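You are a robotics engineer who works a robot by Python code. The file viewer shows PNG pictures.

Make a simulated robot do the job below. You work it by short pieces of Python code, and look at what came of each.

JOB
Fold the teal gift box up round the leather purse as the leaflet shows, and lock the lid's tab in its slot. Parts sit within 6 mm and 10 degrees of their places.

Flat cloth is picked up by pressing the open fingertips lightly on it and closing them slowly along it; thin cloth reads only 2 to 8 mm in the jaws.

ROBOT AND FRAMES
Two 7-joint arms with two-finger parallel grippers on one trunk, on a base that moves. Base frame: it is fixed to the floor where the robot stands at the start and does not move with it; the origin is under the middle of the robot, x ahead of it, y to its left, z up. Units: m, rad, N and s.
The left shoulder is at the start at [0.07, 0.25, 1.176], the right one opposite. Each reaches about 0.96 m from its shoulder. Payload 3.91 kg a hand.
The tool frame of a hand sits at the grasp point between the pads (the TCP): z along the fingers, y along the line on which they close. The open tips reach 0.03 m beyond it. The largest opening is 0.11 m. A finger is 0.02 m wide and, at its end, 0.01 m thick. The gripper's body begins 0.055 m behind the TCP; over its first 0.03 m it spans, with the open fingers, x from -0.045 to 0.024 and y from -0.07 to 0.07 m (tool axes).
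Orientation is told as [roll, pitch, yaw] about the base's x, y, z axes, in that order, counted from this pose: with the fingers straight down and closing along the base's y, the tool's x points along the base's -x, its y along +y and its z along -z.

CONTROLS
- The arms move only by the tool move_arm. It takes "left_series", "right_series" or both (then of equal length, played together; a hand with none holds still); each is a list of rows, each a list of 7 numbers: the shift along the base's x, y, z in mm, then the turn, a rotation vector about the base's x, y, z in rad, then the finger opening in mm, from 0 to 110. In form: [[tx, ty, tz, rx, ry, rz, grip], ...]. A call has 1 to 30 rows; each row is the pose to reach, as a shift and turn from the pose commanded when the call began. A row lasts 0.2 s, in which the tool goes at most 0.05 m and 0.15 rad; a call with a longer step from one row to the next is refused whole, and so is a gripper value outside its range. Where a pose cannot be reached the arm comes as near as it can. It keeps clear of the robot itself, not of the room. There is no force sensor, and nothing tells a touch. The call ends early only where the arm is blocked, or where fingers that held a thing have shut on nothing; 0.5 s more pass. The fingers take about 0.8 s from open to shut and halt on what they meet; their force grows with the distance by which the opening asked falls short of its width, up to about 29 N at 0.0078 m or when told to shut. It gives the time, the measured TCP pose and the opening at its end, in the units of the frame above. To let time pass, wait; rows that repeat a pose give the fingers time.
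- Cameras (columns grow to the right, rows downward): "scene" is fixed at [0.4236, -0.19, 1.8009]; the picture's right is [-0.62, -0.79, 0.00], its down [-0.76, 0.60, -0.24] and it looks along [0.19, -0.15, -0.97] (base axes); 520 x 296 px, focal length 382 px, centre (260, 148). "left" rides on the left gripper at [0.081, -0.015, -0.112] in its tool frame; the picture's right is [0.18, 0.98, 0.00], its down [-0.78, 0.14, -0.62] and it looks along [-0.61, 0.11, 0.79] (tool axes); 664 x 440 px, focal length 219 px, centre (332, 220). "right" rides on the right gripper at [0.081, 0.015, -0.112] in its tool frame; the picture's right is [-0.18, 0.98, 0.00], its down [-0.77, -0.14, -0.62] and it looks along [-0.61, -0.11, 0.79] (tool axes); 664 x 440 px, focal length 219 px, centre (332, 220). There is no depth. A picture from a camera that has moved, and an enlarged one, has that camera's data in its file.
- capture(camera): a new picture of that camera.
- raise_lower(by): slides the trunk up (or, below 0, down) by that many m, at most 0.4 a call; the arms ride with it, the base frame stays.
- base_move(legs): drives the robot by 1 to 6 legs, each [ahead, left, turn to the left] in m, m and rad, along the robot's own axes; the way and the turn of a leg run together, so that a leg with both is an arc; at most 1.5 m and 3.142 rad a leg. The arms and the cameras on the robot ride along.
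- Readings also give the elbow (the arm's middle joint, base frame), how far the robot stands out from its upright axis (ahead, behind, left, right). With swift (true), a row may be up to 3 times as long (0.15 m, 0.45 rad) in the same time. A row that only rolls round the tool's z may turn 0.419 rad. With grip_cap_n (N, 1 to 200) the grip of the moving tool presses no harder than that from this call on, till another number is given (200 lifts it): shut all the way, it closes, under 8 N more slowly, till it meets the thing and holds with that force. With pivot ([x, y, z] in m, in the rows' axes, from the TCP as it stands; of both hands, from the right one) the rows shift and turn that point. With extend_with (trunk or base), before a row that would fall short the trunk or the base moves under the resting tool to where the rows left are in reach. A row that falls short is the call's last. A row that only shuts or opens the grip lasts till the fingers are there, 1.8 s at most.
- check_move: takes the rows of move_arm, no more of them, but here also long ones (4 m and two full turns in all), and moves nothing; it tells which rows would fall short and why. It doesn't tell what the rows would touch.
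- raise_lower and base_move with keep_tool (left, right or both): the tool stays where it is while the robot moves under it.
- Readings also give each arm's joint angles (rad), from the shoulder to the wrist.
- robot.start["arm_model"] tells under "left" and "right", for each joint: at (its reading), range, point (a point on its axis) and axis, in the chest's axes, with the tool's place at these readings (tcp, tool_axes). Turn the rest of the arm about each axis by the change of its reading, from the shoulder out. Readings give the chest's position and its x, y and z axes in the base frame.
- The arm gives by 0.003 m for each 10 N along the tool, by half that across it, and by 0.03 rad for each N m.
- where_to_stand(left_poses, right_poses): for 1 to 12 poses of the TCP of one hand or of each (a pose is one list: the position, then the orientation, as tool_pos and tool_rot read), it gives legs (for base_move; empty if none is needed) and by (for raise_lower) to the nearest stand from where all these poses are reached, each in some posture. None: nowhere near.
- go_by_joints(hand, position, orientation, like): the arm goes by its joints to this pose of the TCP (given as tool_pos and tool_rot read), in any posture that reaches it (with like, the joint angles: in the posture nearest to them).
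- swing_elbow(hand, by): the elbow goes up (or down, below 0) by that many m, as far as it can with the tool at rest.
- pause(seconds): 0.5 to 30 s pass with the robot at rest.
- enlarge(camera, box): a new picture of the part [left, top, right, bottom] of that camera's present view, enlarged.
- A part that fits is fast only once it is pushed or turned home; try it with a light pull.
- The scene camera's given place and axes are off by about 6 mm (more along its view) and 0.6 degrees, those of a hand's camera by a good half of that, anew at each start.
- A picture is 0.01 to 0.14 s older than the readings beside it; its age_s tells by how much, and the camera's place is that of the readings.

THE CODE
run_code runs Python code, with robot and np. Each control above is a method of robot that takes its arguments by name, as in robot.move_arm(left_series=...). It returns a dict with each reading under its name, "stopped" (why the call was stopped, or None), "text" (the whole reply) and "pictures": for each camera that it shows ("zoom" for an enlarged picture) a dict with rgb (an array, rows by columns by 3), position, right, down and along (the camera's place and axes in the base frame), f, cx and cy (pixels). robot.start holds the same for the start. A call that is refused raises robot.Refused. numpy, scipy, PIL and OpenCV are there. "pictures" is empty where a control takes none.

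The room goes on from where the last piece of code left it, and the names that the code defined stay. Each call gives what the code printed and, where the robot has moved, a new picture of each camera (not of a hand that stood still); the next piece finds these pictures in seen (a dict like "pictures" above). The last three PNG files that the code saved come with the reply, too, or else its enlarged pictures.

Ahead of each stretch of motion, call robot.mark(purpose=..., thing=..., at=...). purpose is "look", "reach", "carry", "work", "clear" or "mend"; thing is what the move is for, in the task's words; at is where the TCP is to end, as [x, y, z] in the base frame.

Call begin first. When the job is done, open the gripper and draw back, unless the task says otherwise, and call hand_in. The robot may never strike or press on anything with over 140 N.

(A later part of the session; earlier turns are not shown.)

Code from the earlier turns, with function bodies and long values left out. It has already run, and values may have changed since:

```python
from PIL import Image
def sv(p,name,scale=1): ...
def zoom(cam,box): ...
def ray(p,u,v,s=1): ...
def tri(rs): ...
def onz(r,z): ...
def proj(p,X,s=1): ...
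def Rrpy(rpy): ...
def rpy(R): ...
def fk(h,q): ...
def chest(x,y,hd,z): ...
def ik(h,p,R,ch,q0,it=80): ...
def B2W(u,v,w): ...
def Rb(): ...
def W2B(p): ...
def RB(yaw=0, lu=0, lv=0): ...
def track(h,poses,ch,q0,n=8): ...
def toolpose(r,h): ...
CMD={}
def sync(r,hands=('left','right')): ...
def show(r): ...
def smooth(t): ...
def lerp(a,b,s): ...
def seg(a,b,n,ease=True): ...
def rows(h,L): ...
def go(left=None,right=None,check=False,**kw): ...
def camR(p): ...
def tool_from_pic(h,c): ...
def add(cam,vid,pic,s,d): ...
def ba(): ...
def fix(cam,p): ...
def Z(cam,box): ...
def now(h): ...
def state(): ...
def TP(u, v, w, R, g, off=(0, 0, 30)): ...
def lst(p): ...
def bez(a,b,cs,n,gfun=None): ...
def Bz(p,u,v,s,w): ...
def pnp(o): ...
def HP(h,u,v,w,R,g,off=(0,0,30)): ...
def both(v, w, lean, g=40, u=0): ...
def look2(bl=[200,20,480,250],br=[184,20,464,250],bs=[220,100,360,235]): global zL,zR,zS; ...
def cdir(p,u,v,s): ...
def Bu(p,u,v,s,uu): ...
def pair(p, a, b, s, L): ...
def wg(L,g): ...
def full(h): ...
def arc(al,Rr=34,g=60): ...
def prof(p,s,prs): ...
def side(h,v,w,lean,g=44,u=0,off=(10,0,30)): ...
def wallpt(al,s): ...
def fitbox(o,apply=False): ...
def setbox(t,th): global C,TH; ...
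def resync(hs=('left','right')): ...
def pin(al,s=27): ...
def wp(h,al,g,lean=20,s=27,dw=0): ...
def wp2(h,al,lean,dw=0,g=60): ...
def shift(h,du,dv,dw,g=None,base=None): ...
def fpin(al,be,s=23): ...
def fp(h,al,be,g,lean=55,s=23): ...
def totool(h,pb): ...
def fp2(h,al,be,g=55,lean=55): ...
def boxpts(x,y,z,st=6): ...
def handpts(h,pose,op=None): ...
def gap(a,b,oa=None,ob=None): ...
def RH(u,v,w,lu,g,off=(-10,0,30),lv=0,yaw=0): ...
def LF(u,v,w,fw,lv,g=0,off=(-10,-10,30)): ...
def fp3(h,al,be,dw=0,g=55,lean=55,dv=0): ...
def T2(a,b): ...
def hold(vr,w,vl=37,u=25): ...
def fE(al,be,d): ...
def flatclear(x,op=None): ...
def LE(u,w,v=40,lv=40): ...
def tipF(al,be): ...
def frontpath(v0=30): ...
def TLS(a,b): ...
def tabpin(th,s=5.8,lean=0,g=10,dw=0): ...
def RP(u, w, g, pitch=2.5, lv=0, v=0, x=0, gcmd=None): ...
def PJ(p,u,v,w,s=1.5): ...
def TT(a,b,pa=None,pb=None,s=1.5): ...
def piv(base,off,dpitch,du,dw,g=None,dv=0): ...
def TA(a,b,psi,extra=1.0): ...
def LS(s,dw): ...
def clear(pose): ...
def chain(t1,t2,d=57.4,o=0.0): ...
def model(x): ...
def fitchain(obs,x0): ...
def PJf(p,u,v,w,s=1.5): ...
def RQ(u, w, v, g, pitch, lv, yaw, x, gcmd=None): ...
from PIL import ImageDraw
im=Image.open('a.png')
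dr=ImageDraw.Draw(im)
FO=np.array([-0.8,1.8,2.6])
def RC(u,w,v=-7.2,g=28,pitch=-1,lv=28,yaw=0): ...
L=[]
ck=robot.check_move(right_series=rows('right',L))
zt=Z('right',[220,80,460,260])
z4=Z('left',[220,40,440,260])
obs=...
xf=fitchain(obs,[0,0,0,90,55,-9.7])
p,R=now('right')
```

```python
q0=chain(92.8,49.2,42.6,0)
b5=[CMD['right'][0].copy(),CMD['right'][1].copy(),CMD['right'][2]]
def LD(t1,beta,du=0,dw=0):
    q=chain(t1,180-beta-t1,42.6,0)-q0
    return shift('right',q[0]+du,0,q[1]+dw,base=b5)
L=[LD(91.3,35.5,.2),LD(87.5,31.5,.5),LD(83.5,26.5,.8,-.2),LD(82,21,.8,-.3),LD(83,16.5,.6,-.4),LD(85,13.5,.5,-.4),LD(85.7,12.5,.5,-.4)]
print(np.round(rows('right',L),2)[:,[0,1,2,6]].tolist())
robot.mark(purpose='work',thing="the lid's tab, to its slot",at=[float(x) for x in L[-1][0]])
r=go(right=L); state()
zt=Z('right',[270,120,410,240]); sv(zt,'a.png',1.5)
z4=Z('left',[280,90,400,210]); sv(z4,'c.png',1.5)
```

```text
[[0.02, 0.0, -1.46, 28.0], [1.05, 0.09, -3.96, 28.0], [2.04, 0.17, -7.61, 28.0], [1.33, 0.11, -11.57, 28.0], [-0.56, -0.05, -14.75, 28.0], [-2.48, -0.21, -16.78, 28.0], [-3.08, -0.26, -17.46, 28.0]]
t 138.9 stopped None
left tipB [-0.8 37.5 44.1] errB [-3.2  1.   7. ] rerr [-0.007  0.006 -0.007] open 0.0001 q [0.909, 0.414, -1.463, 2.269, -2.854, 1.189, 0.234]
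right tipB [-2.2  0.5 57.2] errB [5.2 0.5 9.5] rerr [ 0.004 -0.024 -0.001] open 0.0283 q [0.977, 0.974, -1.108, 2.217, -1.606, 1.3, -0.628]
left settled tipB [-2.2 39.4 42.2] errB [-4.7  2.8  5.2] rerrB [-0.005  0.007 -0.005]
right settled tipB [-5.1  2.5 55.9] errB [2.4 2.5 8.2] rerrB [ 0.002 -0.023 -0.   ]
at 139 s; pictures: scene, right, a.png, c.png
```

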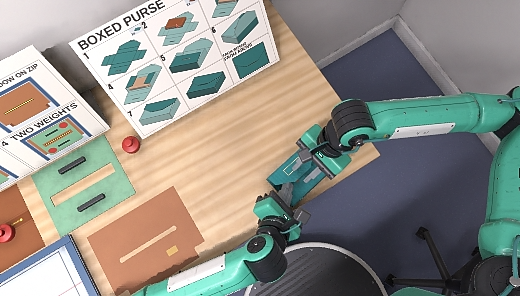

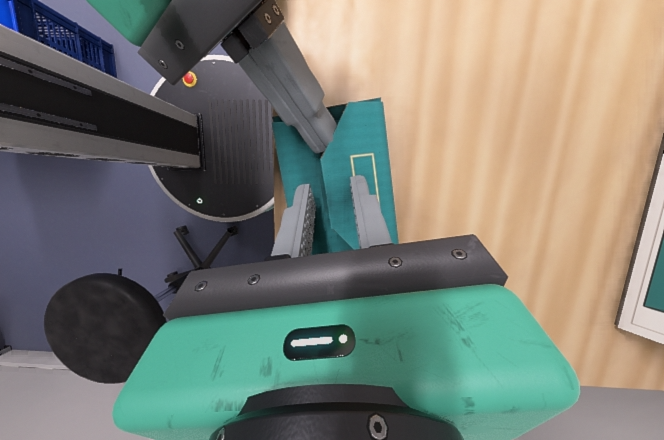

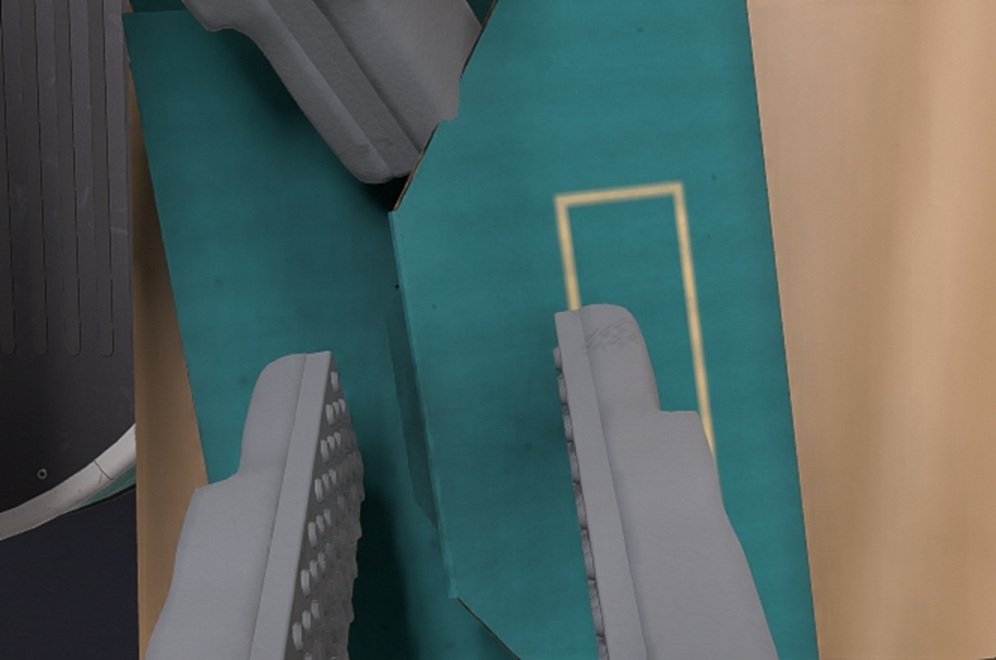

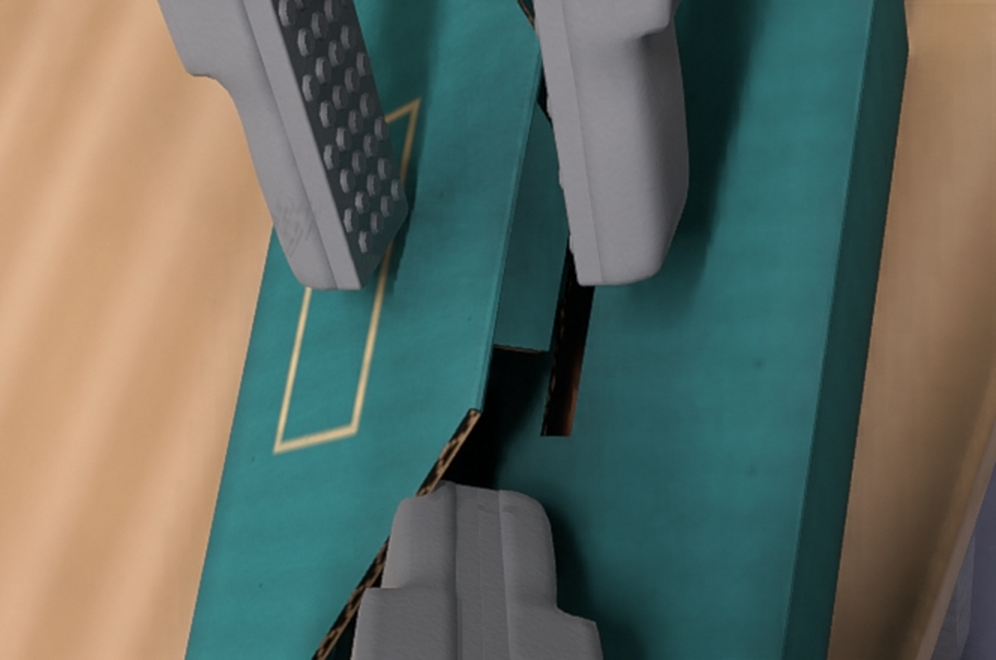

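```python
z5=Z('left',[220,40,440,260]); sv(z5,'b.png',1.5)
z6=Z('right',[220,80,460,260]); sv(z6,'a.png',1.5)
print('enL',TT((476,411),(394,211),z4,zt),'tab tip L',TT((550,351),(388,313),z4,zt),'pad',TT((362,289),(555,314),z4,zt))
print('slot',Bz(z4,540,435,1.5,34.8),Bz(z4,570,436,1.5,34.8))
p,R=now('left')
for off in ((-10,-10,30),(-10,10,30),(10,-10,30),(10,0,30),(10,10,30)):
    q=W2B(p+R@np.array(off)/1000); print(off,q.round(1))
p,R=now('right')
for off in ((10,14.1,30),(-10,14.1,30)):
    print(off,W2B(p+R@np.array(off)/1000).round(1), W2B(CMD['right'][0]+CMD['right'][1]@np.array(off)/1000).round(1))
```

```text
enL (array([-8.9, 27.2, 60.9]), array([0.3, 0.3])) tab tip L (array([-13.2,  14.7,  50.8]), array([0.7, 0.7])) pad (array([ 9.7, 10.6, 62.2]), array([0.3, 0.3]))
slot [-7.9 19.3 34.8] [-12.6  19.4  34.8]
(-10, -10, 30) [ 9.7 46.8 40.8]
(-10, 10, 30) [-7.7 46.1 31. ]
(10, -10, 30) [ 3.3 32.7 53.4]
(10, 0, 30) [-5.4 32.3 48.5]
(10, 10, 30) [-14.2  31.9  43.6]
(10, 14.1, 30) [ 8.8 11.2 61.1] [ 6.   8.7 52.5]
(-10, 14.1, 30) [ 9.  -6.5 51.7] [ 6.  -9.  43.1]
at 139 s; pictures: b.png, a.png
```

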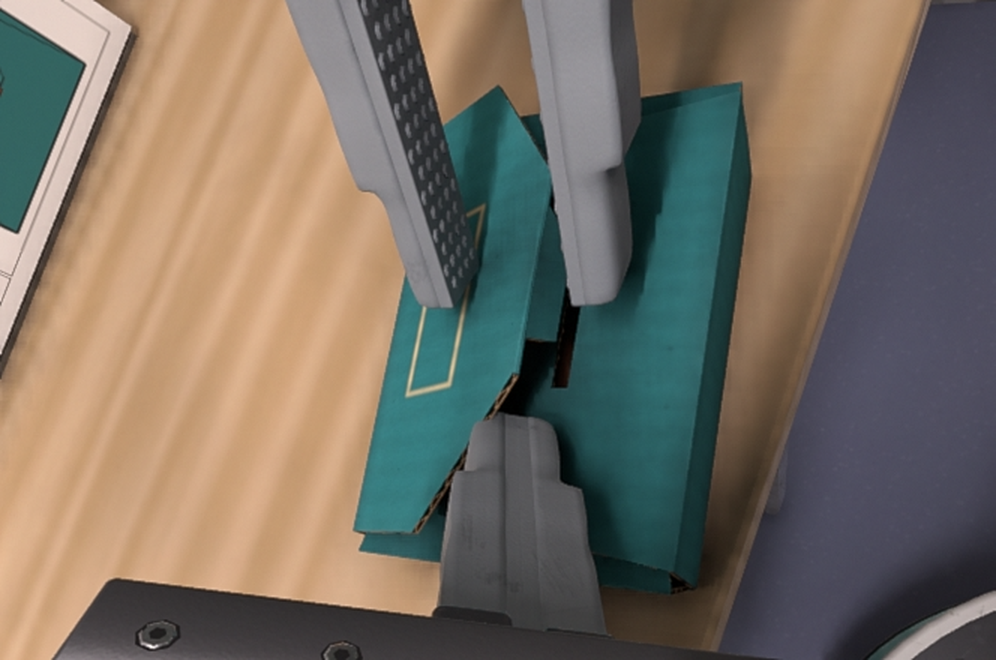

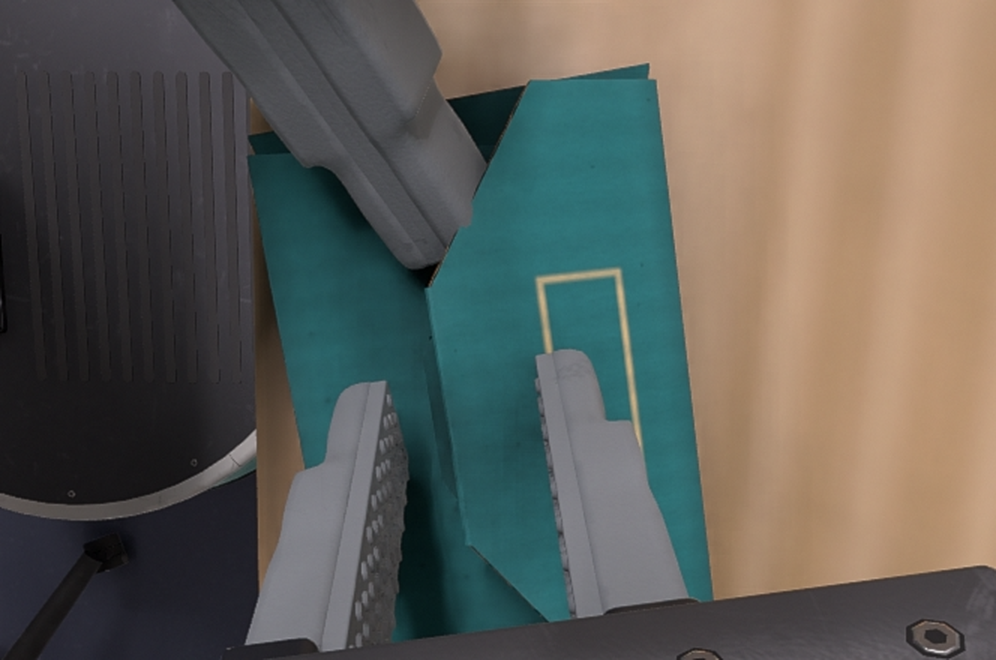

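```python
br=[CMD['right'][0].copy(),CMD['right'][1].copy(),CMD['right'][2]]
bl=[CMD['left'][0].copy(),CMD['left'][1].copy(),CMD['left'][2]]
R_=[shift('right',0.1,0,3),shift('right',0.2,0,6),shift('right',0,0,7)]
L_=[shift('left',*d) for d in ((0,0,0.3),(0,0,1.5),(-0.7,0.6,2.8),(-2,3,3.0),(-3.2,6.2,3.0),(-4,9.2,3.0),(-4.2,10.6,2.2),(-4.2,10.4,1.0))]
ck=robot.check_move(left_series=rows('left',L_)); print(ck['text'])
if 'short' not in ck['text']:
    robot.mark(purpose='mend',thing="front flap and lid (left finger out of the lid's way)",at=[float(x) for x in L_[-1][0]])
    r=go(left=L_,right=R_); state()
    zt=Z('right',[220,80,460,260]); sv(zt,'a.png',1.5)
    z4=Z('left',[220,40,440,260]); sv(z4,'c.png',1.5)
```

```text
every row is in reach
t 140.8 stopped None
left tipB [-4.2 47.  44.6] errB [-2.6  0.2  6.4] rerr [-0.013  0.003 -0.004] open 0.0001 q [0.848, 0.433, -1.41, 2.299, -2.864, 1.206, 0.185]
right tipB [-7.1  1.3 57.6] errB [0.9 1.3 3. ] rerr [ 0.002 -0.006  0.004] open 0.0272 q [0.983, 0.97, -1.108, 2.218, -1.59, 1.316, -0.62]
left settled tipB [-3.3 48.6 44. ] errB [-1.6  1.7  5.8] rerrB [-0.012  0.006 -0.001]
right settled tipB [-7.6  3.2 57.6] errB [0.5 3.3 3. ] rerrB [ 0.    -0.004  0.003]
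at 141 s; pictures: scene, left, a.png, c.png
```

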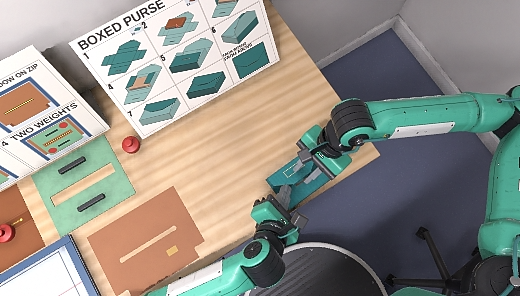

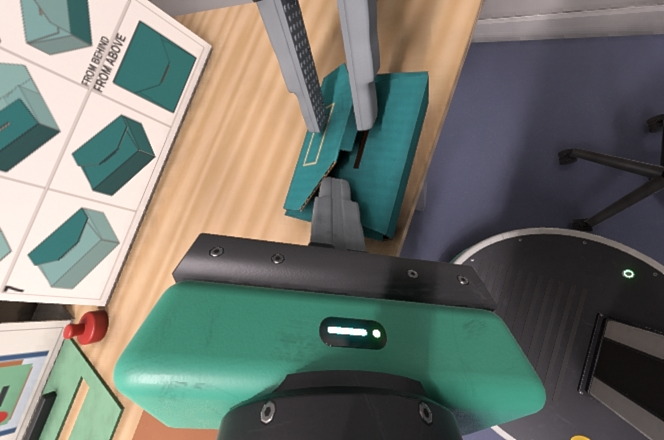

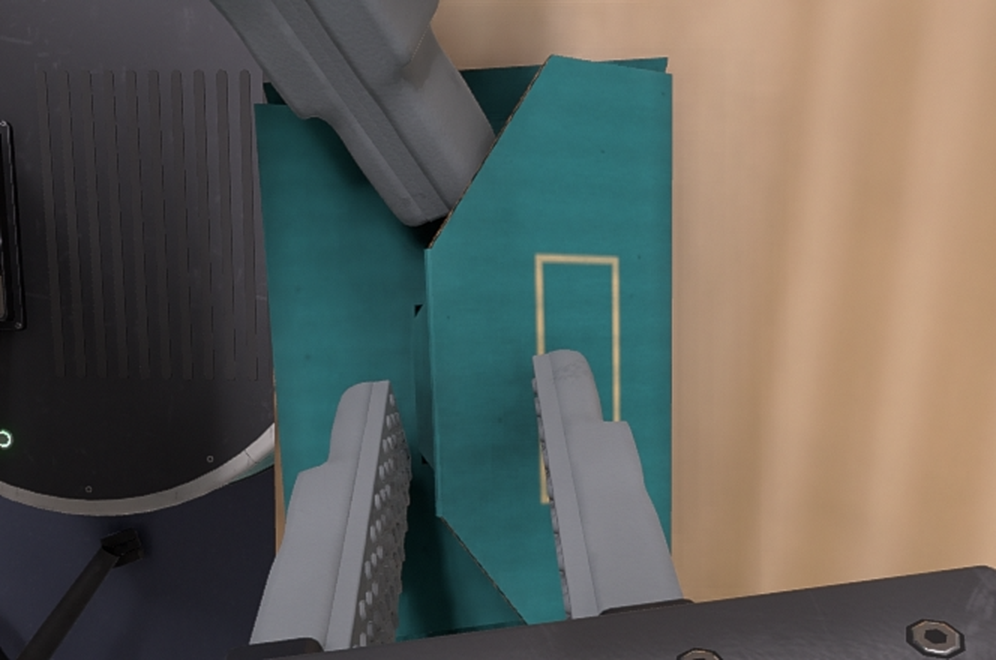

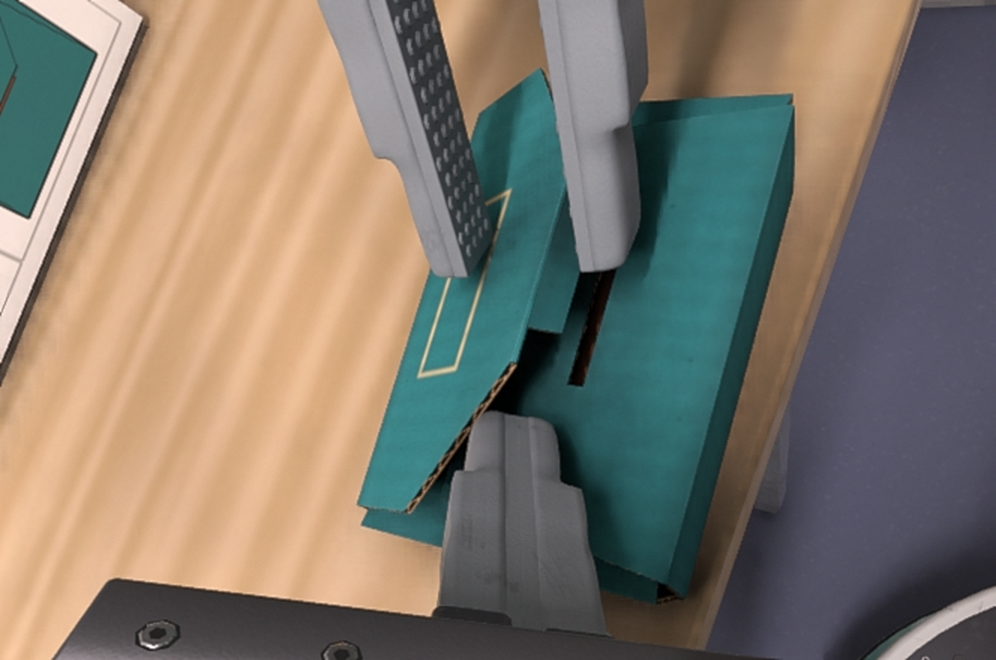

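```python
obs=[(z4,'shR',(542,69)),(z4,'crR',(479,114)),(z4,'enL',(514,365)),(z4,'shL',(409,512)),(z4,'crL',(360,506)),(z4,'fbR',(795,190)),(z4,'fbL',(683,597)),(z4,'sLb',(567,384)),(z4,'sLf',(583,386)),(zt,'enL',(429,248)),(zt,'shL',(551,55)),(zt,'enR',(440,516)),(zt,'crL',(669,74)),(zt,'sLf',(414,305))]
xf=fitchain(obs,[0,5,-5,92,62,-12])
setbox(xf[:2],np.radians(xf[2]))
print('enL',TT((514,365),(429,248),z4,zt),'tab tip L',TT((561,334),(415,317),z4,zt),'crL',TT((360,506),(669,74),z4,zt))
print('slot',Bz(z4,567,384,1.5,34.8),Bz(z4,583,386,1.5,34.8),Bz(zt,414,305,1.5,34.8))
print('side L',Bz(zt,666,58,1.5,32.5),Bz(zt,263,84,1.5,32.5),'side R',Bz(z4,793,94,1.5,32.5),'front',Bz(zt,254,103,1.5,34.5),Bz(z4,793,107,1.5,34.5))
print('table edge',Bz(z4,707,645,1.5,0),Bz(z4,920,0,1.5,0))
p,R=now('left')
for off in ((-10,-10,30),(-10,10,30),(10,-10,30),(10,0,30),(10,10,30)):
    q=W2B(p+R@np.array(off)/1000); print(off,q.round(1))
p,R=now('right')
for off in ((10,14.1,30),(-10,14.1,30)):
    print(off,W2B(p+R@np.array(off)/1000).round(1), W2B(CMD['right'][0]+CMD['right'][1]@np.array(off)/1000).round(1))
z6=Z('right',[280,100,380,180]); sv(z6,'a.png',1.5)
z5=Z('left',[300,130,380,210]); sv(z5,'b.png',1.5)
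for nm,pic in (('a.png',z6),('b.png',z5)):
    im=Image.open(nm); dr=ImageDraw.Draw(im)
    for be,col in ((0,'red'),(10,'yellow'),(21,'lime')):
        t1=xf[3]; t2=180-be-t1
        pts=[(chain(t1,t2,29)[0],63.6,chain(t1,t2,29)[1]),(chain(t1,t2)[0],25.8,chain(t1,t2)[1]),(chain(t1,t2)[0],-25.8,chain(t1,t2)[1])]
        dr.line([tuple(PJ(pic,*q)) for q in pts],fill=col)
    im.save(nm)
```

```text
fit [ -6.9   8.2  -7.2  93.6  57.6 -10.6]
[('shR', [-2.0, 2.0]), ('crR', [1.0, 1.0]), ('enL', [-1.0, -1.0]), ('shL', [-3.0, 2.0]), ('crL', [-2.0, 1.0]), ('fbR', [-3.0, 3.0]), ('fbL', [2.0, 4.0]), ('sLb', [1.0, 3.0]), ('sLf', [0.0, 3.0]), ('enL', [-1.0, 4.0]), ('shL', [-0.0, 4.0]), ('enR', [0.0, -1.0]), ('crL', [-2.0, 3.0]), ('sLf', [2.0, 1.0])]
enL (array([-6.2, 26.2, 64.3]), array([0.3, 0.3])) tab tip L (array([-11. ,  13.9,  55.3]), array([0.7, 0.7])) crL (array([44.2, 63.7, 36.6]), array([0.6, 0.6]))
slot [-7.9 17.7 34.8] [-12.5  17.6  34.8] [-13.1  18.7  34.8]
side L [44.7 68.9 32.5] [-45.3  68.9  32.5] side R [-45.6 -68.7  32.5] front [-47.1  64.4  34.5] [-46.8 -63.1  34.5]
table edge [-55.9  74.2   0. ] [ -68.7 -127.5    0. ]
(-10, -10, 30) [ 9.5 49.5 42.5]
(-10, 10, 30) [-7.7 46.4 32.7]
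(10, -10, 30) [ 4.8 34.7 55.2]
(10, 0, 30) [-3.7 33.2 50.3]
(10, 10, 30) [-12.3  31.7  45.4]
(10, 14.1, 30) [12.8  5.4 62.5] [12.8  2.1 59.5]
(-10, 14.1, 30) [ 15.1 -12.1  53.1] [ 15.  -15.4  50.1]
at 141 s; pictures: a.png, b.png
```

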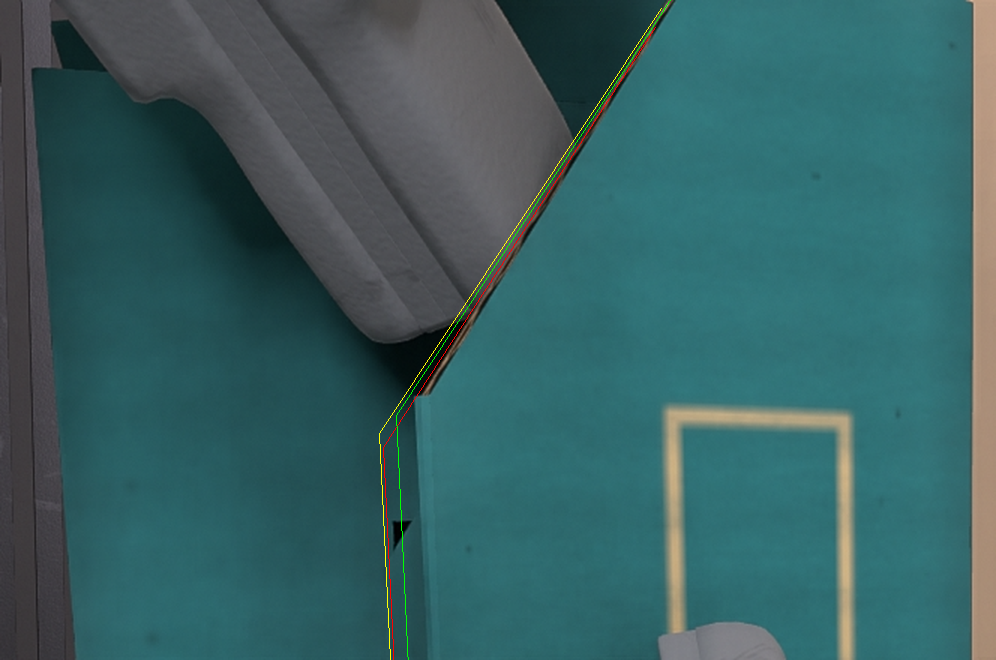

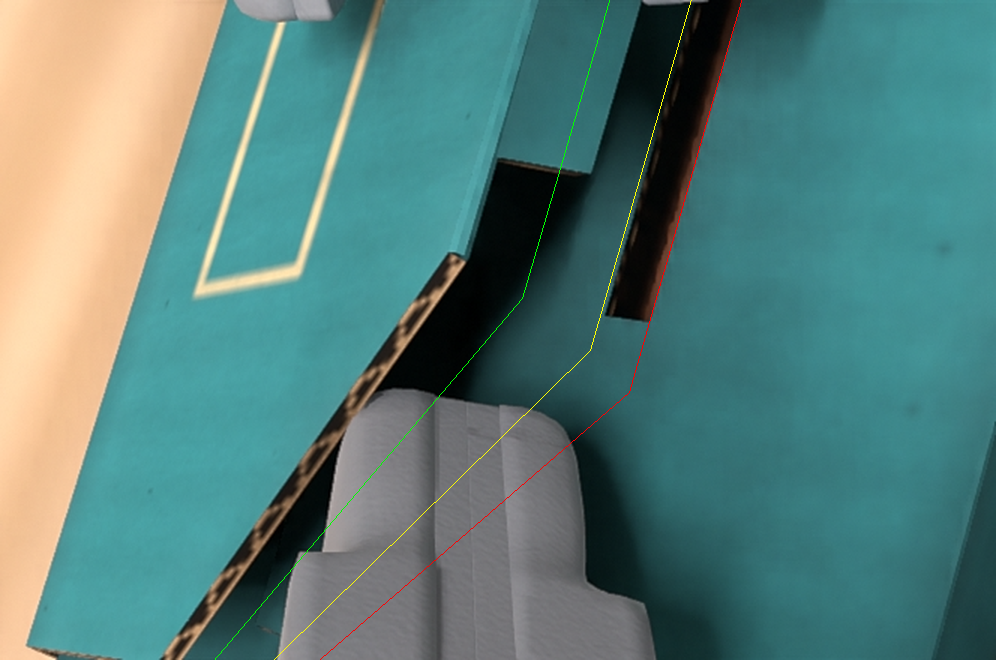

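```python
from scipy.optimize import brentq
FO=np.array([0.6,3.0,3.2])
def ST(t1,be,g=19,gapf=0,v=-5,yaw=0,psi=1,ta=96,dw=0,du=0):
    ga=g-0.7; f=np.radians(180-be); E=chain(t1,180-be-t1); a=f+np.radians(ta)
    t=np.array([np.cos(a),np.sin(a)]); nn=np.array([np.sin(a),-np.cos(a)]); nl=np.array([np.sin(f),-np.cos(f)])
    rear=lambda r:E+r*t+0.93*nn+(ga-gapf)*np.array([np.cos(np.radians(psi)),np.sin(np.radians(psi))])
    r=brentq(lambda r:(rear(r)-E)@nl-0.93,-10,30); q=rear(r)
    ST.info=(round(r,1),q.round(1).tolist())
    return RC(q[0]+du,q[1]+dw,v,g,-psi,28,yaw)
L=[]
for a,k in (((93.6,28.8),dict(g=25,gapf=1.2,v=-11,yaw=5.5)),((93.6,28.8),dict(g=22,gapf=1.6,v=-8.5,yaw=3)),((93.6,28.8),dict(g=19,gapf=1.2,v=-6,yaw=1)),((92.5,28.8),dict(gapf=0.5)),((89.5,28.5),{}),((85.5,27.8),{}),((82.5,26.8),{}),((81.5,26),{})):
    L.append(ST(*a,**k)); print(a,ST.info)
print(np.round(rows('right',L),2)[:,[0,1,2,6]].tolist(),gap(CMD['left'],L[-1],0,19))
robot.mark(purpose='work',thing="the lid's tab, to its slot",at=[float(x) for x in L[-1][0]])
r=go(right=L); state()
zt=Z('right',[220,80,460,260]); sv(zt,'a.png',1.5)
z4=Z('left',[220,40,440,260]); sv(z4,'c.png',1.5)
```

```text
(93.6, 28.8) (10.5, [11.9, 55.4])
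(93.6, 28.8) (8.8, [9.2, 56.9])
(93.6, 28.8) (7.5, [7.1, 58.0])
(92.5, 28.8) (7.9, [8.3, 57.8])
(89.5, 28.5) (8.0, [10.5, 57.4])
(85.5, 27.8) (7.8, [12.9, 56.8])
(82.5, 26.8) (7.5, [14.5, 55.9])
(81.5, 26) (7.3, [14.9, 55.3])
[[-3.62, 2.26, 1.5, 25.0], [-4.34, 5.35, 3.34, 22.0], [-4.49, 8.22, 4.72, 19.0], [-3.02, 9.31, 4.52, 19.0], [-0.82, 9.22, 4.13, 19.0], [1.5, 9.12, 3.53, 19.0], [3.13, 9.06, 2.65, 19.0], [3.56, 9.04, 2.01, 19.0]] (27.7, [14.0, 10.0, 61.0])
t 142.7 stopped None
left tipB [-2.6 40.2 43.4] errB [-3.1  1.1  5.2] rerr [-0.01   0.002 -0.003] open 0.0001 q [0.848, 0.433, -1.41, 2.3, -2.864, 1.206, 0.185]
right tipB [ 6.   2.3 61.2] errB [1.2 1.4 4.6] rerr [-0.002 -0.002  0.007] open 0.0195 q [0.983, 0.955, -1.105, 2.239, -1.653, 1.3, -0.463]
left settled tipB [-1.8 41.  43.5] errB [-2.3  1.9  5.3] rerrB [-0.011  0.002  0.001]
right settled tipB [ 5.7  2.8 60. ] errB [0.9 2.  3.4] rerrB [-0.003 -0.002  0.009]
at 143 s; pictures: scene, right, a.png, c.png
```

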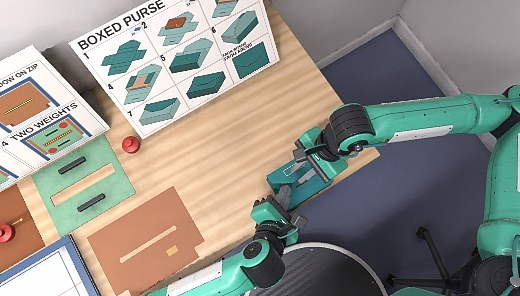

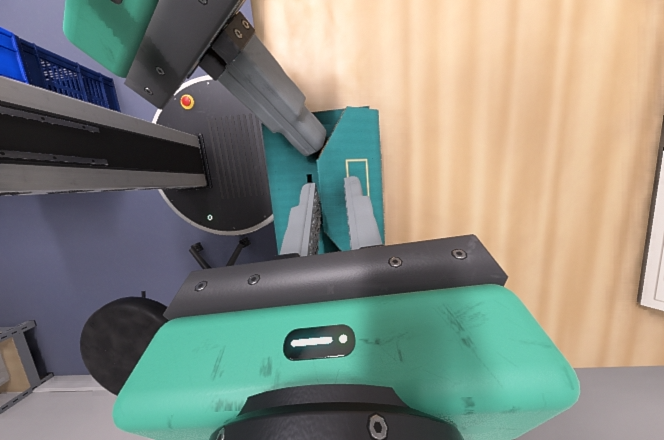

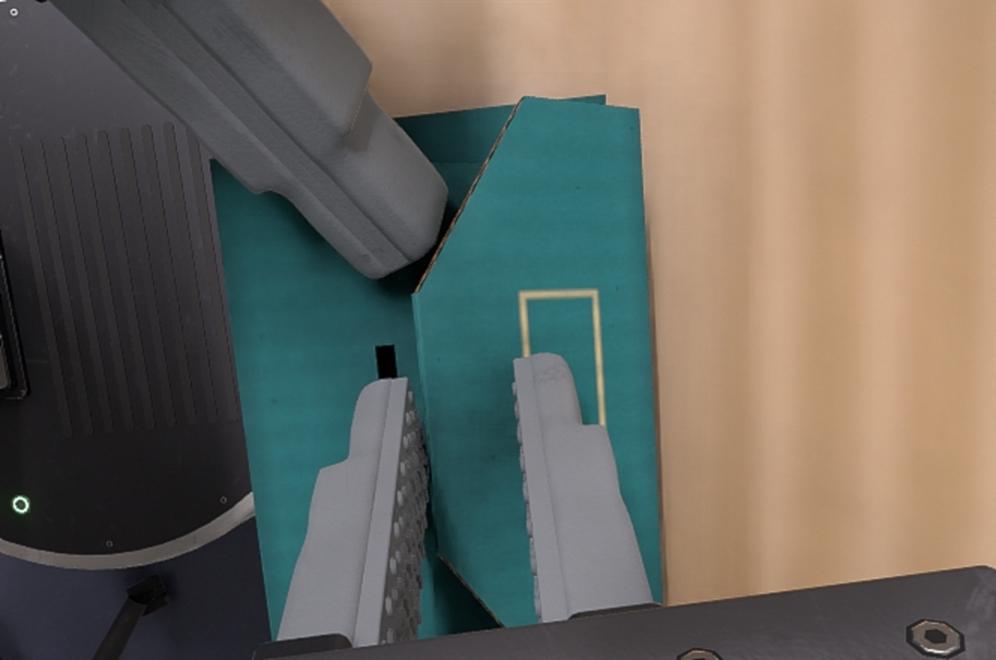

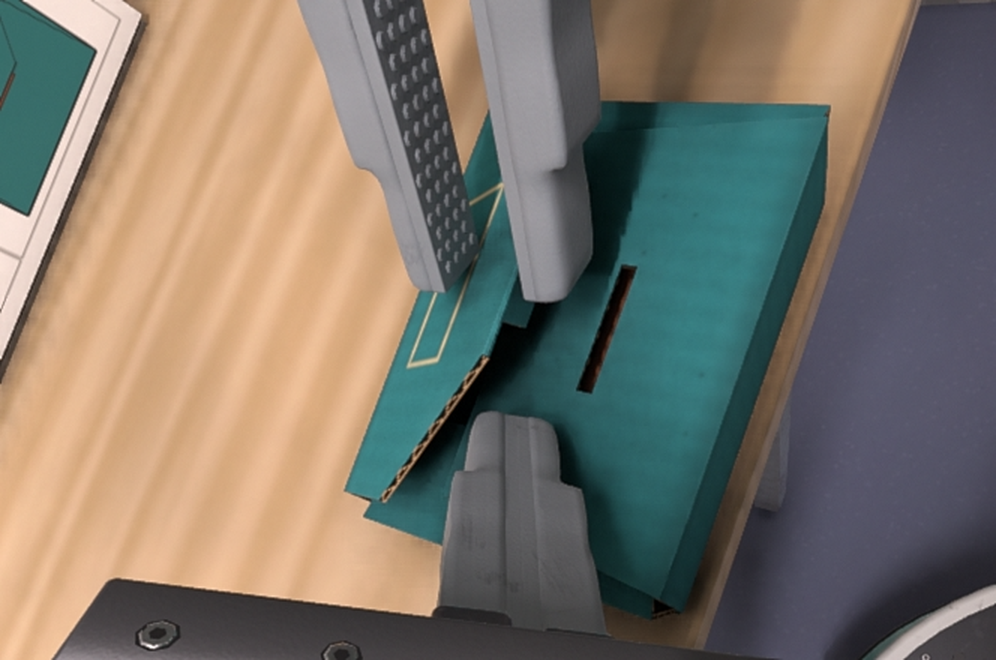

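```python
obs=[(z4,'enL',(486,357)),(z4,'shL',(383,501)),(z4,'crL',(346,491)),(z4,'fbR',(825,203)),(z4,'fbL',(680,610)),(z4,'sLb',(576,390)),(z4,'sLf',(592,393)),(z4,'sRb',(621,265)),(z4,'sRf',(637,267)),(zt,'enL',(416,292)),(zt,'shL',(523,97)),(zt,'enR',(439,556)),(zt,'crL',(636,108)),(zt,'sLf',(375,346)),(zt,'sLb',(394,345))]
xf=fitchain(obs,[0,0,-4,82,72,-11])
setbox(xf[:2],np.radians(xf[2]))
print('enL',TT((486,357),(416,292),z4,zt),'crL',TT((346,491),(636,108),z4,zt))
def Bv(p,x,y,s,vv):
    o,d=ray(p,x,y,s); ob=W2B(o); db=Rb().T@d; return (ob+db*(vv-ob[1])/db[1]).round(1)
print('tab tip L',Bv(z4,525,328,1.5,13.3))
print('slot',Bz(z4,576,390,1.5,34.8),Bz(z4,592,393,1.5,34.8),Bz(zt,375,346,1.5,34.8),Bz(zt,394,345,1.5,34.8))
print('side L',Bz(zt,605,95,1.5,32.5),'side R',Bz(z4,831,105,1.5,32.5),'front',Bz(z4,828,114,1.5,34.5))
print('table edge',Bz(z4,707,645,1.5,0),Bz(z4,920,0,1.5,0))
p,R=now('left')
for off in ((-10,-10,30),(-10,10,30),(10,-10,30),(10,0,30),(10,10,30)):
    q=W2B(p+R@np.array(off)/1000); print(off,q.round(1))
p,R=now('right')
for off in ((-10,9.7,30),(-10,-9.7,30)):
    print(off,W2B(p+R@np.array(off)/1000).round(1), W2B(CMD['right'][0]+CMD['right'][1]@np.array(off)/1000).round(1))
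z6=Z('right',[280,120,380,200]); sv(z6,'a.png',1.5)
z5=Z('left',[300,115,380,195]); sv(z5,'b.png',1.5)
for nm,pic in (('a.png',z6),):
    im=Image.open(nm); dr=ImageDraw.Draw(im)
    for t1,be,col in ((89,0,'red'),(89,9,'yellow'),(xf[3],21,'lime')):
        t2=180-be-t1
        pts=[(chain(t1,t2,29)[0],63.6,chain(t1,t2,29)[1]),(chain(t1,t2)[0],25.8,chain(t1,t2)[1]),(chain(t1,t2)[0],-25.8,chain(t1,t2)[1])]
        dr.line([tuple(PJ(pic,*q)) for q in pts],fill=col)
    im.save(nm)
```

```text
fit [-5.   1.  -4.1 82.5 65.4 -9.9]
[('enL', [-1.0, -0.0]), ('shL', [-3.0, -0.0]), ('crL', [-2.0, 1.0]), ('fbR', [-3.0, 1.0]), ('fbL', [2.0, 4.0]), ('sLb', [-1.0, 1.0]), ('sLf', [-1.0, 1.0]), ('sRb', [0.0, -1.0]), ('sRf', [-0.0, -1.0]), ('enL', [-2.0, 3.0]), ('shL', [-0.0, 3.0]), ('enR', [1.0, -2.0]), ('crL', [-2.0, 2.0]), ('sLf', [-0.0, 1.0]), ('sLb', [-1.0, -0.0])]
enL (array([ 2.5, 26.1, 66.7]), array([0.4, 0.4])) crL (array([51.1, 63.6, 35.8]), array([0.6, 0.6]))
tab tip L [ 0.7 13.3 57.1]
slot [-7.8 18.1 34.8] [-12.4  18.   34.8] [-12.   18.5  34.8] [-7.5 18.3 34.8]
side L [45.3 68.6 32.5] side R [-46.  -68.3  32.5] front [-46.4 -64.1  34.5]
table edge [-56.4  69.8   0. ] [ -54.6 -131.4    0. ]
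(-10, -10, 30) [10.5 49.8 42.1]
(-10, 10, 30) [-6.3 45.5 32.2]
(10, -10, 30) [ 7.  34.7 54.7]
(10, 0, 30) [-1.5 32.6 49.8]
(10, 10, 30) [-9.9 30.4 44.9]
(-10, 9.7, 30) [20.8 -5.6 55.5] [20.1 -7.6 52.1]
(-10, -9.7, 30) [ 1.5 -7.  55.2] [ 0.7 -8.8 51.8]
at 143 s; pictures: b.png, a.png
```

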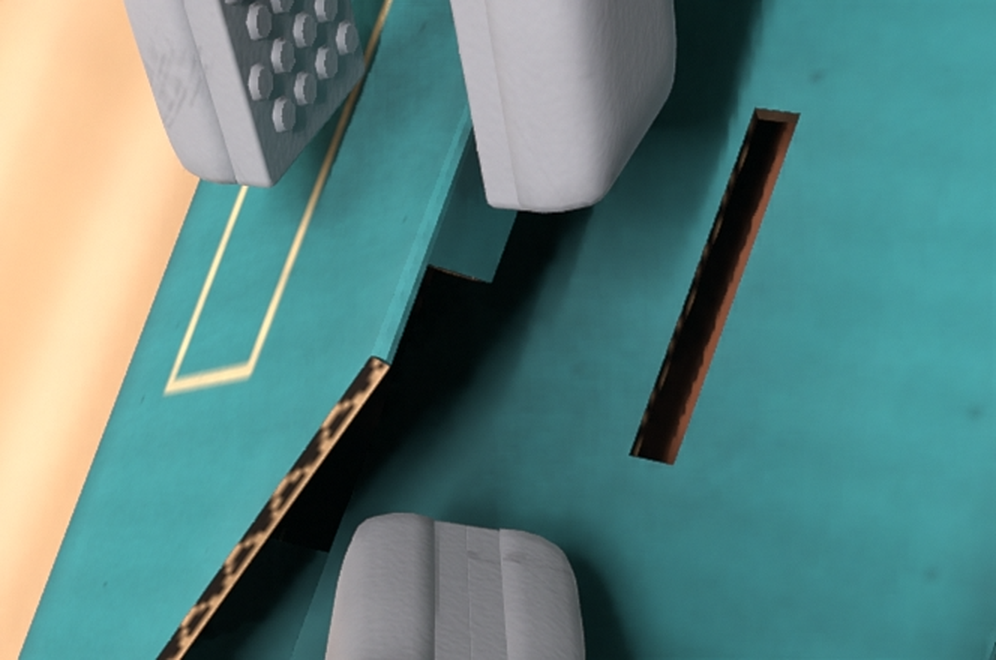

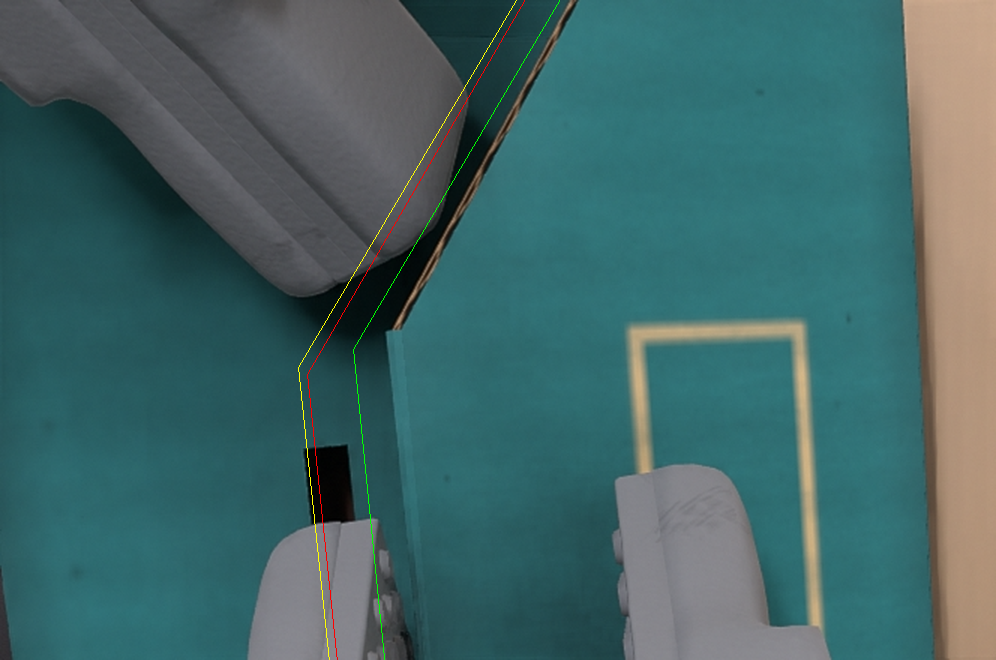

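```python
FO=np.array([0.7,2.0,3.4])
L=[]
for a,k in (((81.5,30.3),dict(g=19,yaw=3.5,ta=115)),((79,27),dict(g=23,yaw=2.8,ta=105)),((77.5,23),dict(g=23,yaw=2,ta=103)),((77.5,19),dict(g=23,yaw=1.2,ta=102)),((79,15.8),dict(g=23,yaw=0.5,ta=101)),((81,13.5),dict(g=23,ta=100))):
    L.append(ST(*a,dw=-0.8,v=-5.6,**k)); print(a,ST.info)
print(np.round(rows('right',L),2)[:,[0,1,2,6]].tolist(),gap(CMD['left'],L[-1],0,23))
robot.mark(purpose='work',thing="the lid's tab, to its slot",at=[float(x) for x in L[-1][0]])
r=go(right=L); state()
zt=Z('right',[220,80,460,260]); sv(zt,'a.png',1.5)
z4=Z('left',[220,40,440,260]); sv(z4,'c.png',1.5)
z5=Z('left',[310,115,390,195]); sv(z5,'b.png',1.5)
```

```text
(81.5, 30.3) (9.0, [18.6, 56.7])
(79, 27) (9.6, [21.4, 53.3])
(77.5, 23) (8.1, [21.2, 50.8])
(77.5, 19) (6.6, [20.3, 48.5])
(79, 15.8) (5.4, [18.8, 46.7])
(81, 13.5) (4.6, [17.2, 45.6])
[[-2.94, 0.53, 0.16, 19.0], [-2.02, 0.46, -3.26, 23.0], [-2.07, 0.61, -5.64, 23.0], [-2.75, 0.83, -7.93, 23.0], [-4.13, 1.11, -9.58, 23.0], [-5.66, 1.38, -10.7, 23.0]] (21.7, [-7.0, 10.0, 50.0])
t 144.2 stopped None
left tipB [-0.9 39.2 43.7] errB [-3.4  0.9  5.7] rerr [-0.007  0.007 -0.006] open 0.0001 q [0.848, 0.433, -1.412, 2.299, -2.861, 1.208, 0.183]
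right tipB [ 7.5  2.  51.6] errB [2.2 0.5 5.6] rerr [ 0.004 -0.014  0.005] open 0.0237 q [0.955, 0.969, -1.108, 2.269, -1.719, 1.265, -0.38]
left settled tipB [-0.6 40.5 42. ] errB [-3.2  2.1  4. ] rerrB [-0.01   0.005 -0.002]
right settled tipB [ 7.4  3.7 53.7] errB [2.2 2.3 7.8] rerrB [ 0.001 -0.01   0.004]
at 144 s; pictures: scene, right, a.png, c.png, b.png
```

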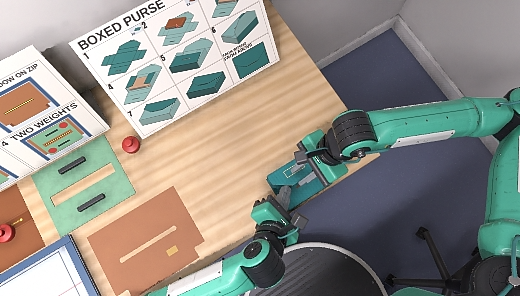

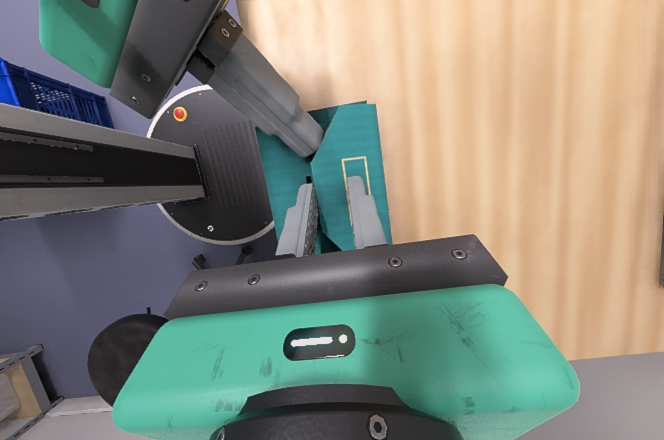

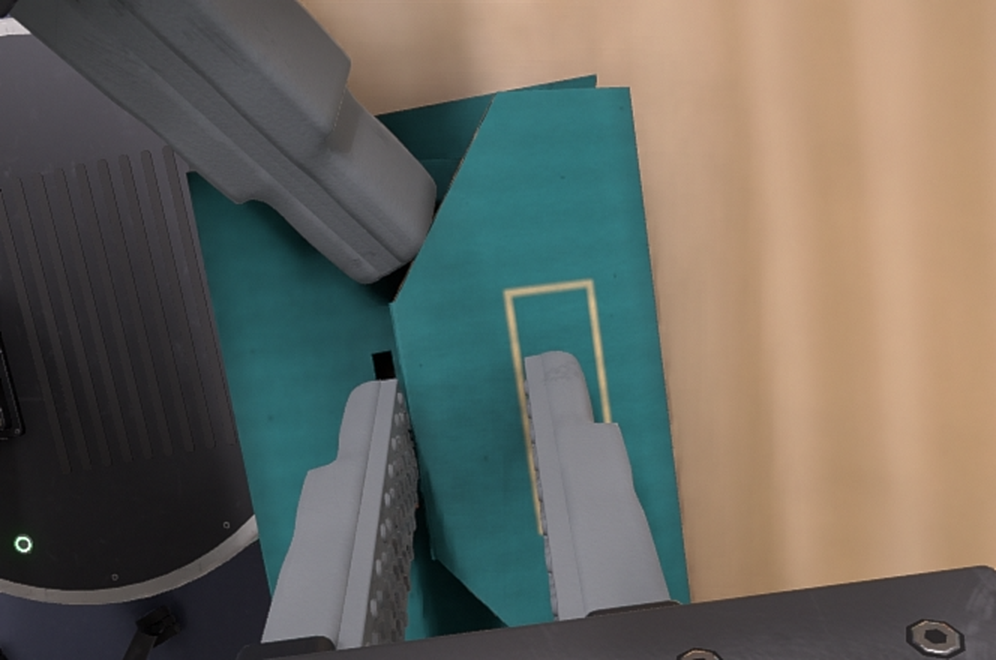

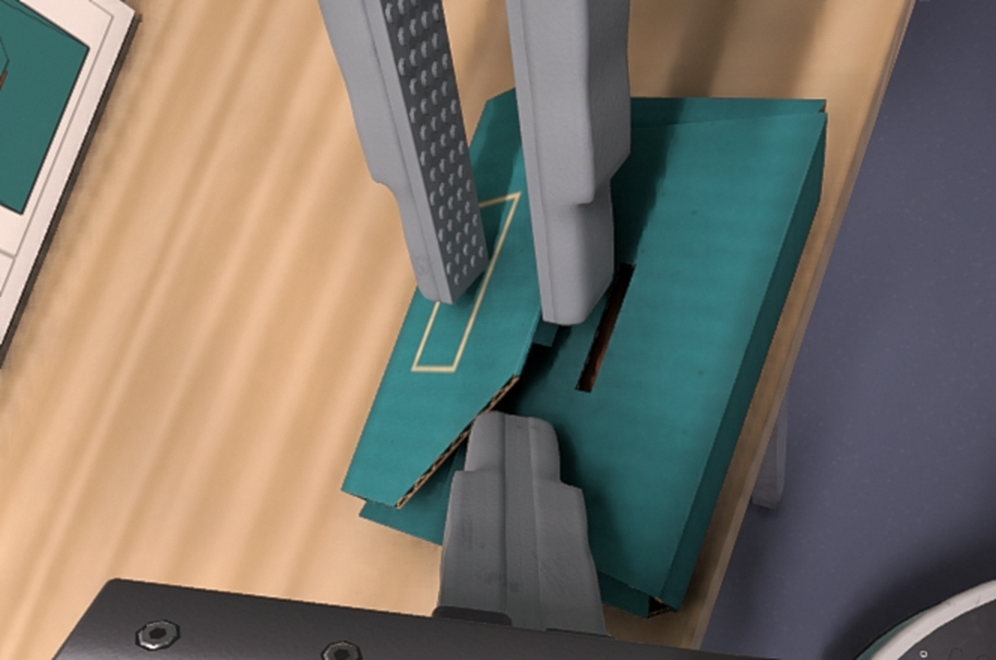

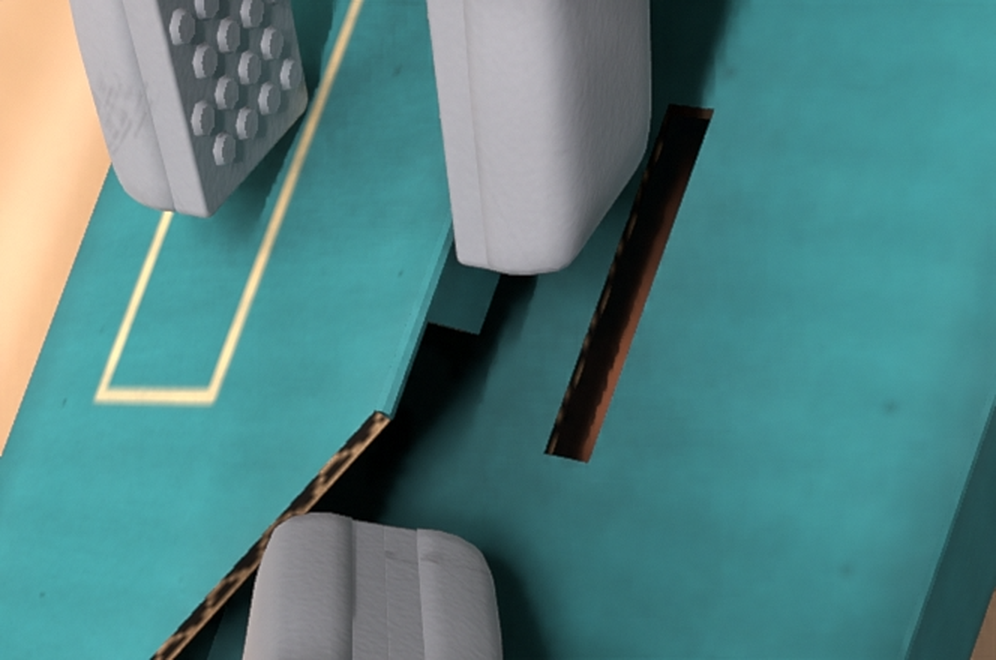

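```python
obs=[(z4,'enL',(517,377)),(z4,'shL',(399,507)),(z4,'crL',(343,491)),(z4,'crR',(487,102)),(z4,'fbR',(821,201)),(z4,'fbL',(677,608)),(z4,'sLb',(574,389)),(z4,'sLf',(590,392)),(z4,'sRb',(619,263)),(z4,'sRf',(635,265)),(zt,'enL',(393,302)),(zt,'shL',(498,92)),(zt,'enR',(434,559)),(zt,'crL',(626,87)),(zt,'sLf',(371,354)),(zt,'sLb',(391,351))]
xf=fitchain(obs,[0,0,0,82,72,-10])
setbox(xf[:2],np.radians(xf[2]))
print('enL',TT((517,377),(393,302),z4,zt),'crL',TT((343,491),(626,87),z4,zt))
print('tab tip L',Bv(z5,479,334,1.5,13.3),'root',Bv(z5,426,322,1.5,17))
print('front pad +x',TT((543,321),(396,379),z4,zt),'rear pad +x',TT((454,304),(525,358),z4,zt))
p,R=now('left')
for off in ((-10,-10,30),(-10,10,30),(10,-10,30)):
    q=W2B(p+R@np.array(off)/1000); print(off,q.round(1))
p,R=now('right')
for off in ((-10,11.8,30),(-10,-11.8,30),(10,11.8,30),(10,-11.8,30)):
    print(off,W2B(p+R@np.array(off)/1000).round(1), W2B(CMD['right'][0]+CMD['right'][1]@np.array(off)/1000).round(1))
z6=Z('right',[280,120,380,200]); sv(z6,'a.png',1.5)
```

```text
fit [ -0.2   0.8  -0.1  84.5  73.8 -11. ]
[('enL', [-0.0, 0.0]), ('shL', [-5.0, 1.0]), ('crL', [-2.0, 1.0]), ('crR', [1.0, -0.0]), ('fbR', [-2.0, 1.0]), ('fbL', [0.0, 5.0]), ('sLb', [0.0, 2.0]), ('sLf', [-0.0, 2.0]), ('sRb', [1.0, -0.0]), ('sRf', [1.0, -0.0]), ('enL', [0.0, 3.0]), ('shL', [-2.0, 5.0]), ('enR', [3.0, -3.0]), ('crL', [-3.0, 3.0]), ('sLf', [2.0, 0.0]), ('sLb', [1.0, -0.0])]
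enL (array([-3.7, 26.1, 58.1]), array([0.3, 0.3])) crL (array([50.2, 63.6, 35.9]), array([0.8, 0.8]))
tab tip L [-4.8 13.3 48.6] root [-4.4 17.  58.2]
front pad +x (array([-5.5, 11.5, 58.5]), array([0.1, 0.1])) rear pad +x (array([20.4, 11.1, 57.8]), array([0.3, 0.3]))
(-10, -10, 30) [ 9.8 49.3 40.6]
(-10, 10, 30) [-7.1 45.1 30.8]
(10, -10, 30) [ 6.2 34.2 53.3]
(-10, 11.8, 30) [19.5 -6.  49.3] [17.  -8.4 41.4]
(-10, -11.8, 30) [-4.1 -5.9 48.7] [-6.6 -8.2 41.1]
(10, 11.8, 30) [19.3 11.7 58.7] [17.   9.3 50.8]
(10, -11.8, 30) [-4.3 11.7 58.2] [-6.6  9.4 50.5]
at 144 s; pictures: a.png
```

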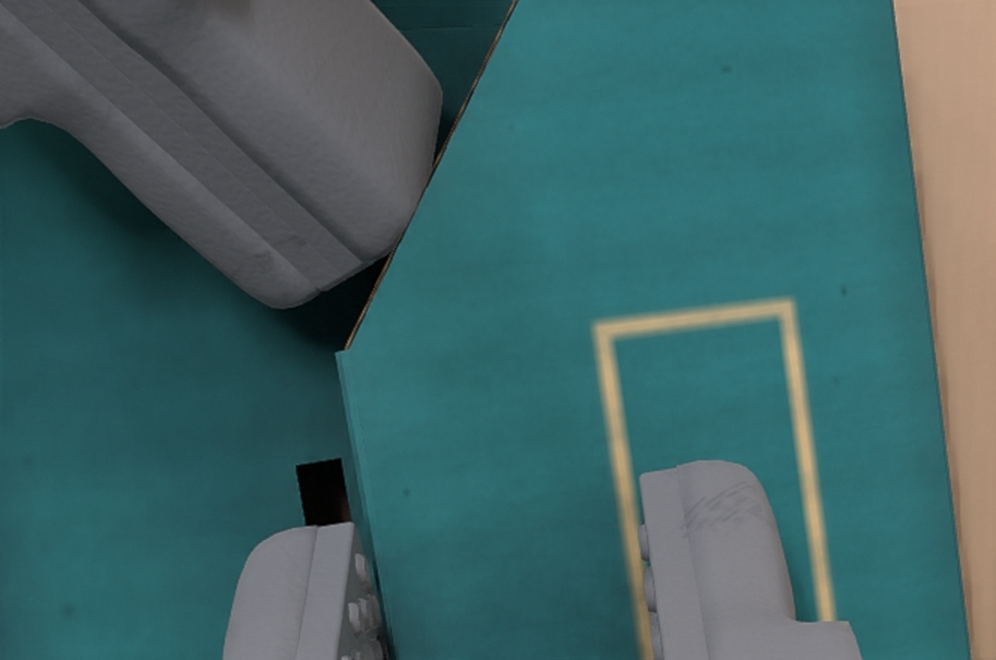

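```python
L=[shift('right',a,0,b) for a,b in ((2,2.5),(5,3.6),(7.5,3.2),(8,1.5),(7.5,-0.5),(6,-2.3))]
robot.mark(purpose='work',thing="the lid's tab, to its slot",at=[float(x) for x in L[-1][0]])
r=go(right=L); state()
zt=Z('right',[220,80,460,260]); sv(zt,'a.png',1.5)
z4=Z('left',[220,40,440,260]); sv(z4,'c.png',1.5)
z5=Z('left',[310,115,390,195]); sv(z5,'b.png',1.5)
```

```text
t 145.9 stopped None
left tipB [-0.1 39.8 44.2] errB [-2.9  2.3  6. ] rerr [-0.013  0.002 -0.003] open 0.0001 q [0.848, 0.433, -1.41, 2.299, -2.864, 1.206, 0.185]
right tipB [13.9  1.5 48.4] errB [2.6 1.  4.8] rerr [-0.001 -0.009  0.005] open 0.0246 q [0.951, 0.96, -1.112, 2.25, -1.723, 1.267, -0.389]
left settled tipB [ 0.7 38.2 44.2] errB [-2.1  0.7  6. ] rerrB [-0.015  0.004 -0.   ]
right settled tipB [11.8  1.2 48.5] errB [0.5 0.7 4.9] rerrB [-0.002 -0.007  0.006]
at 146 s; pictures: scene, right, a.png, c.png, b.png
```

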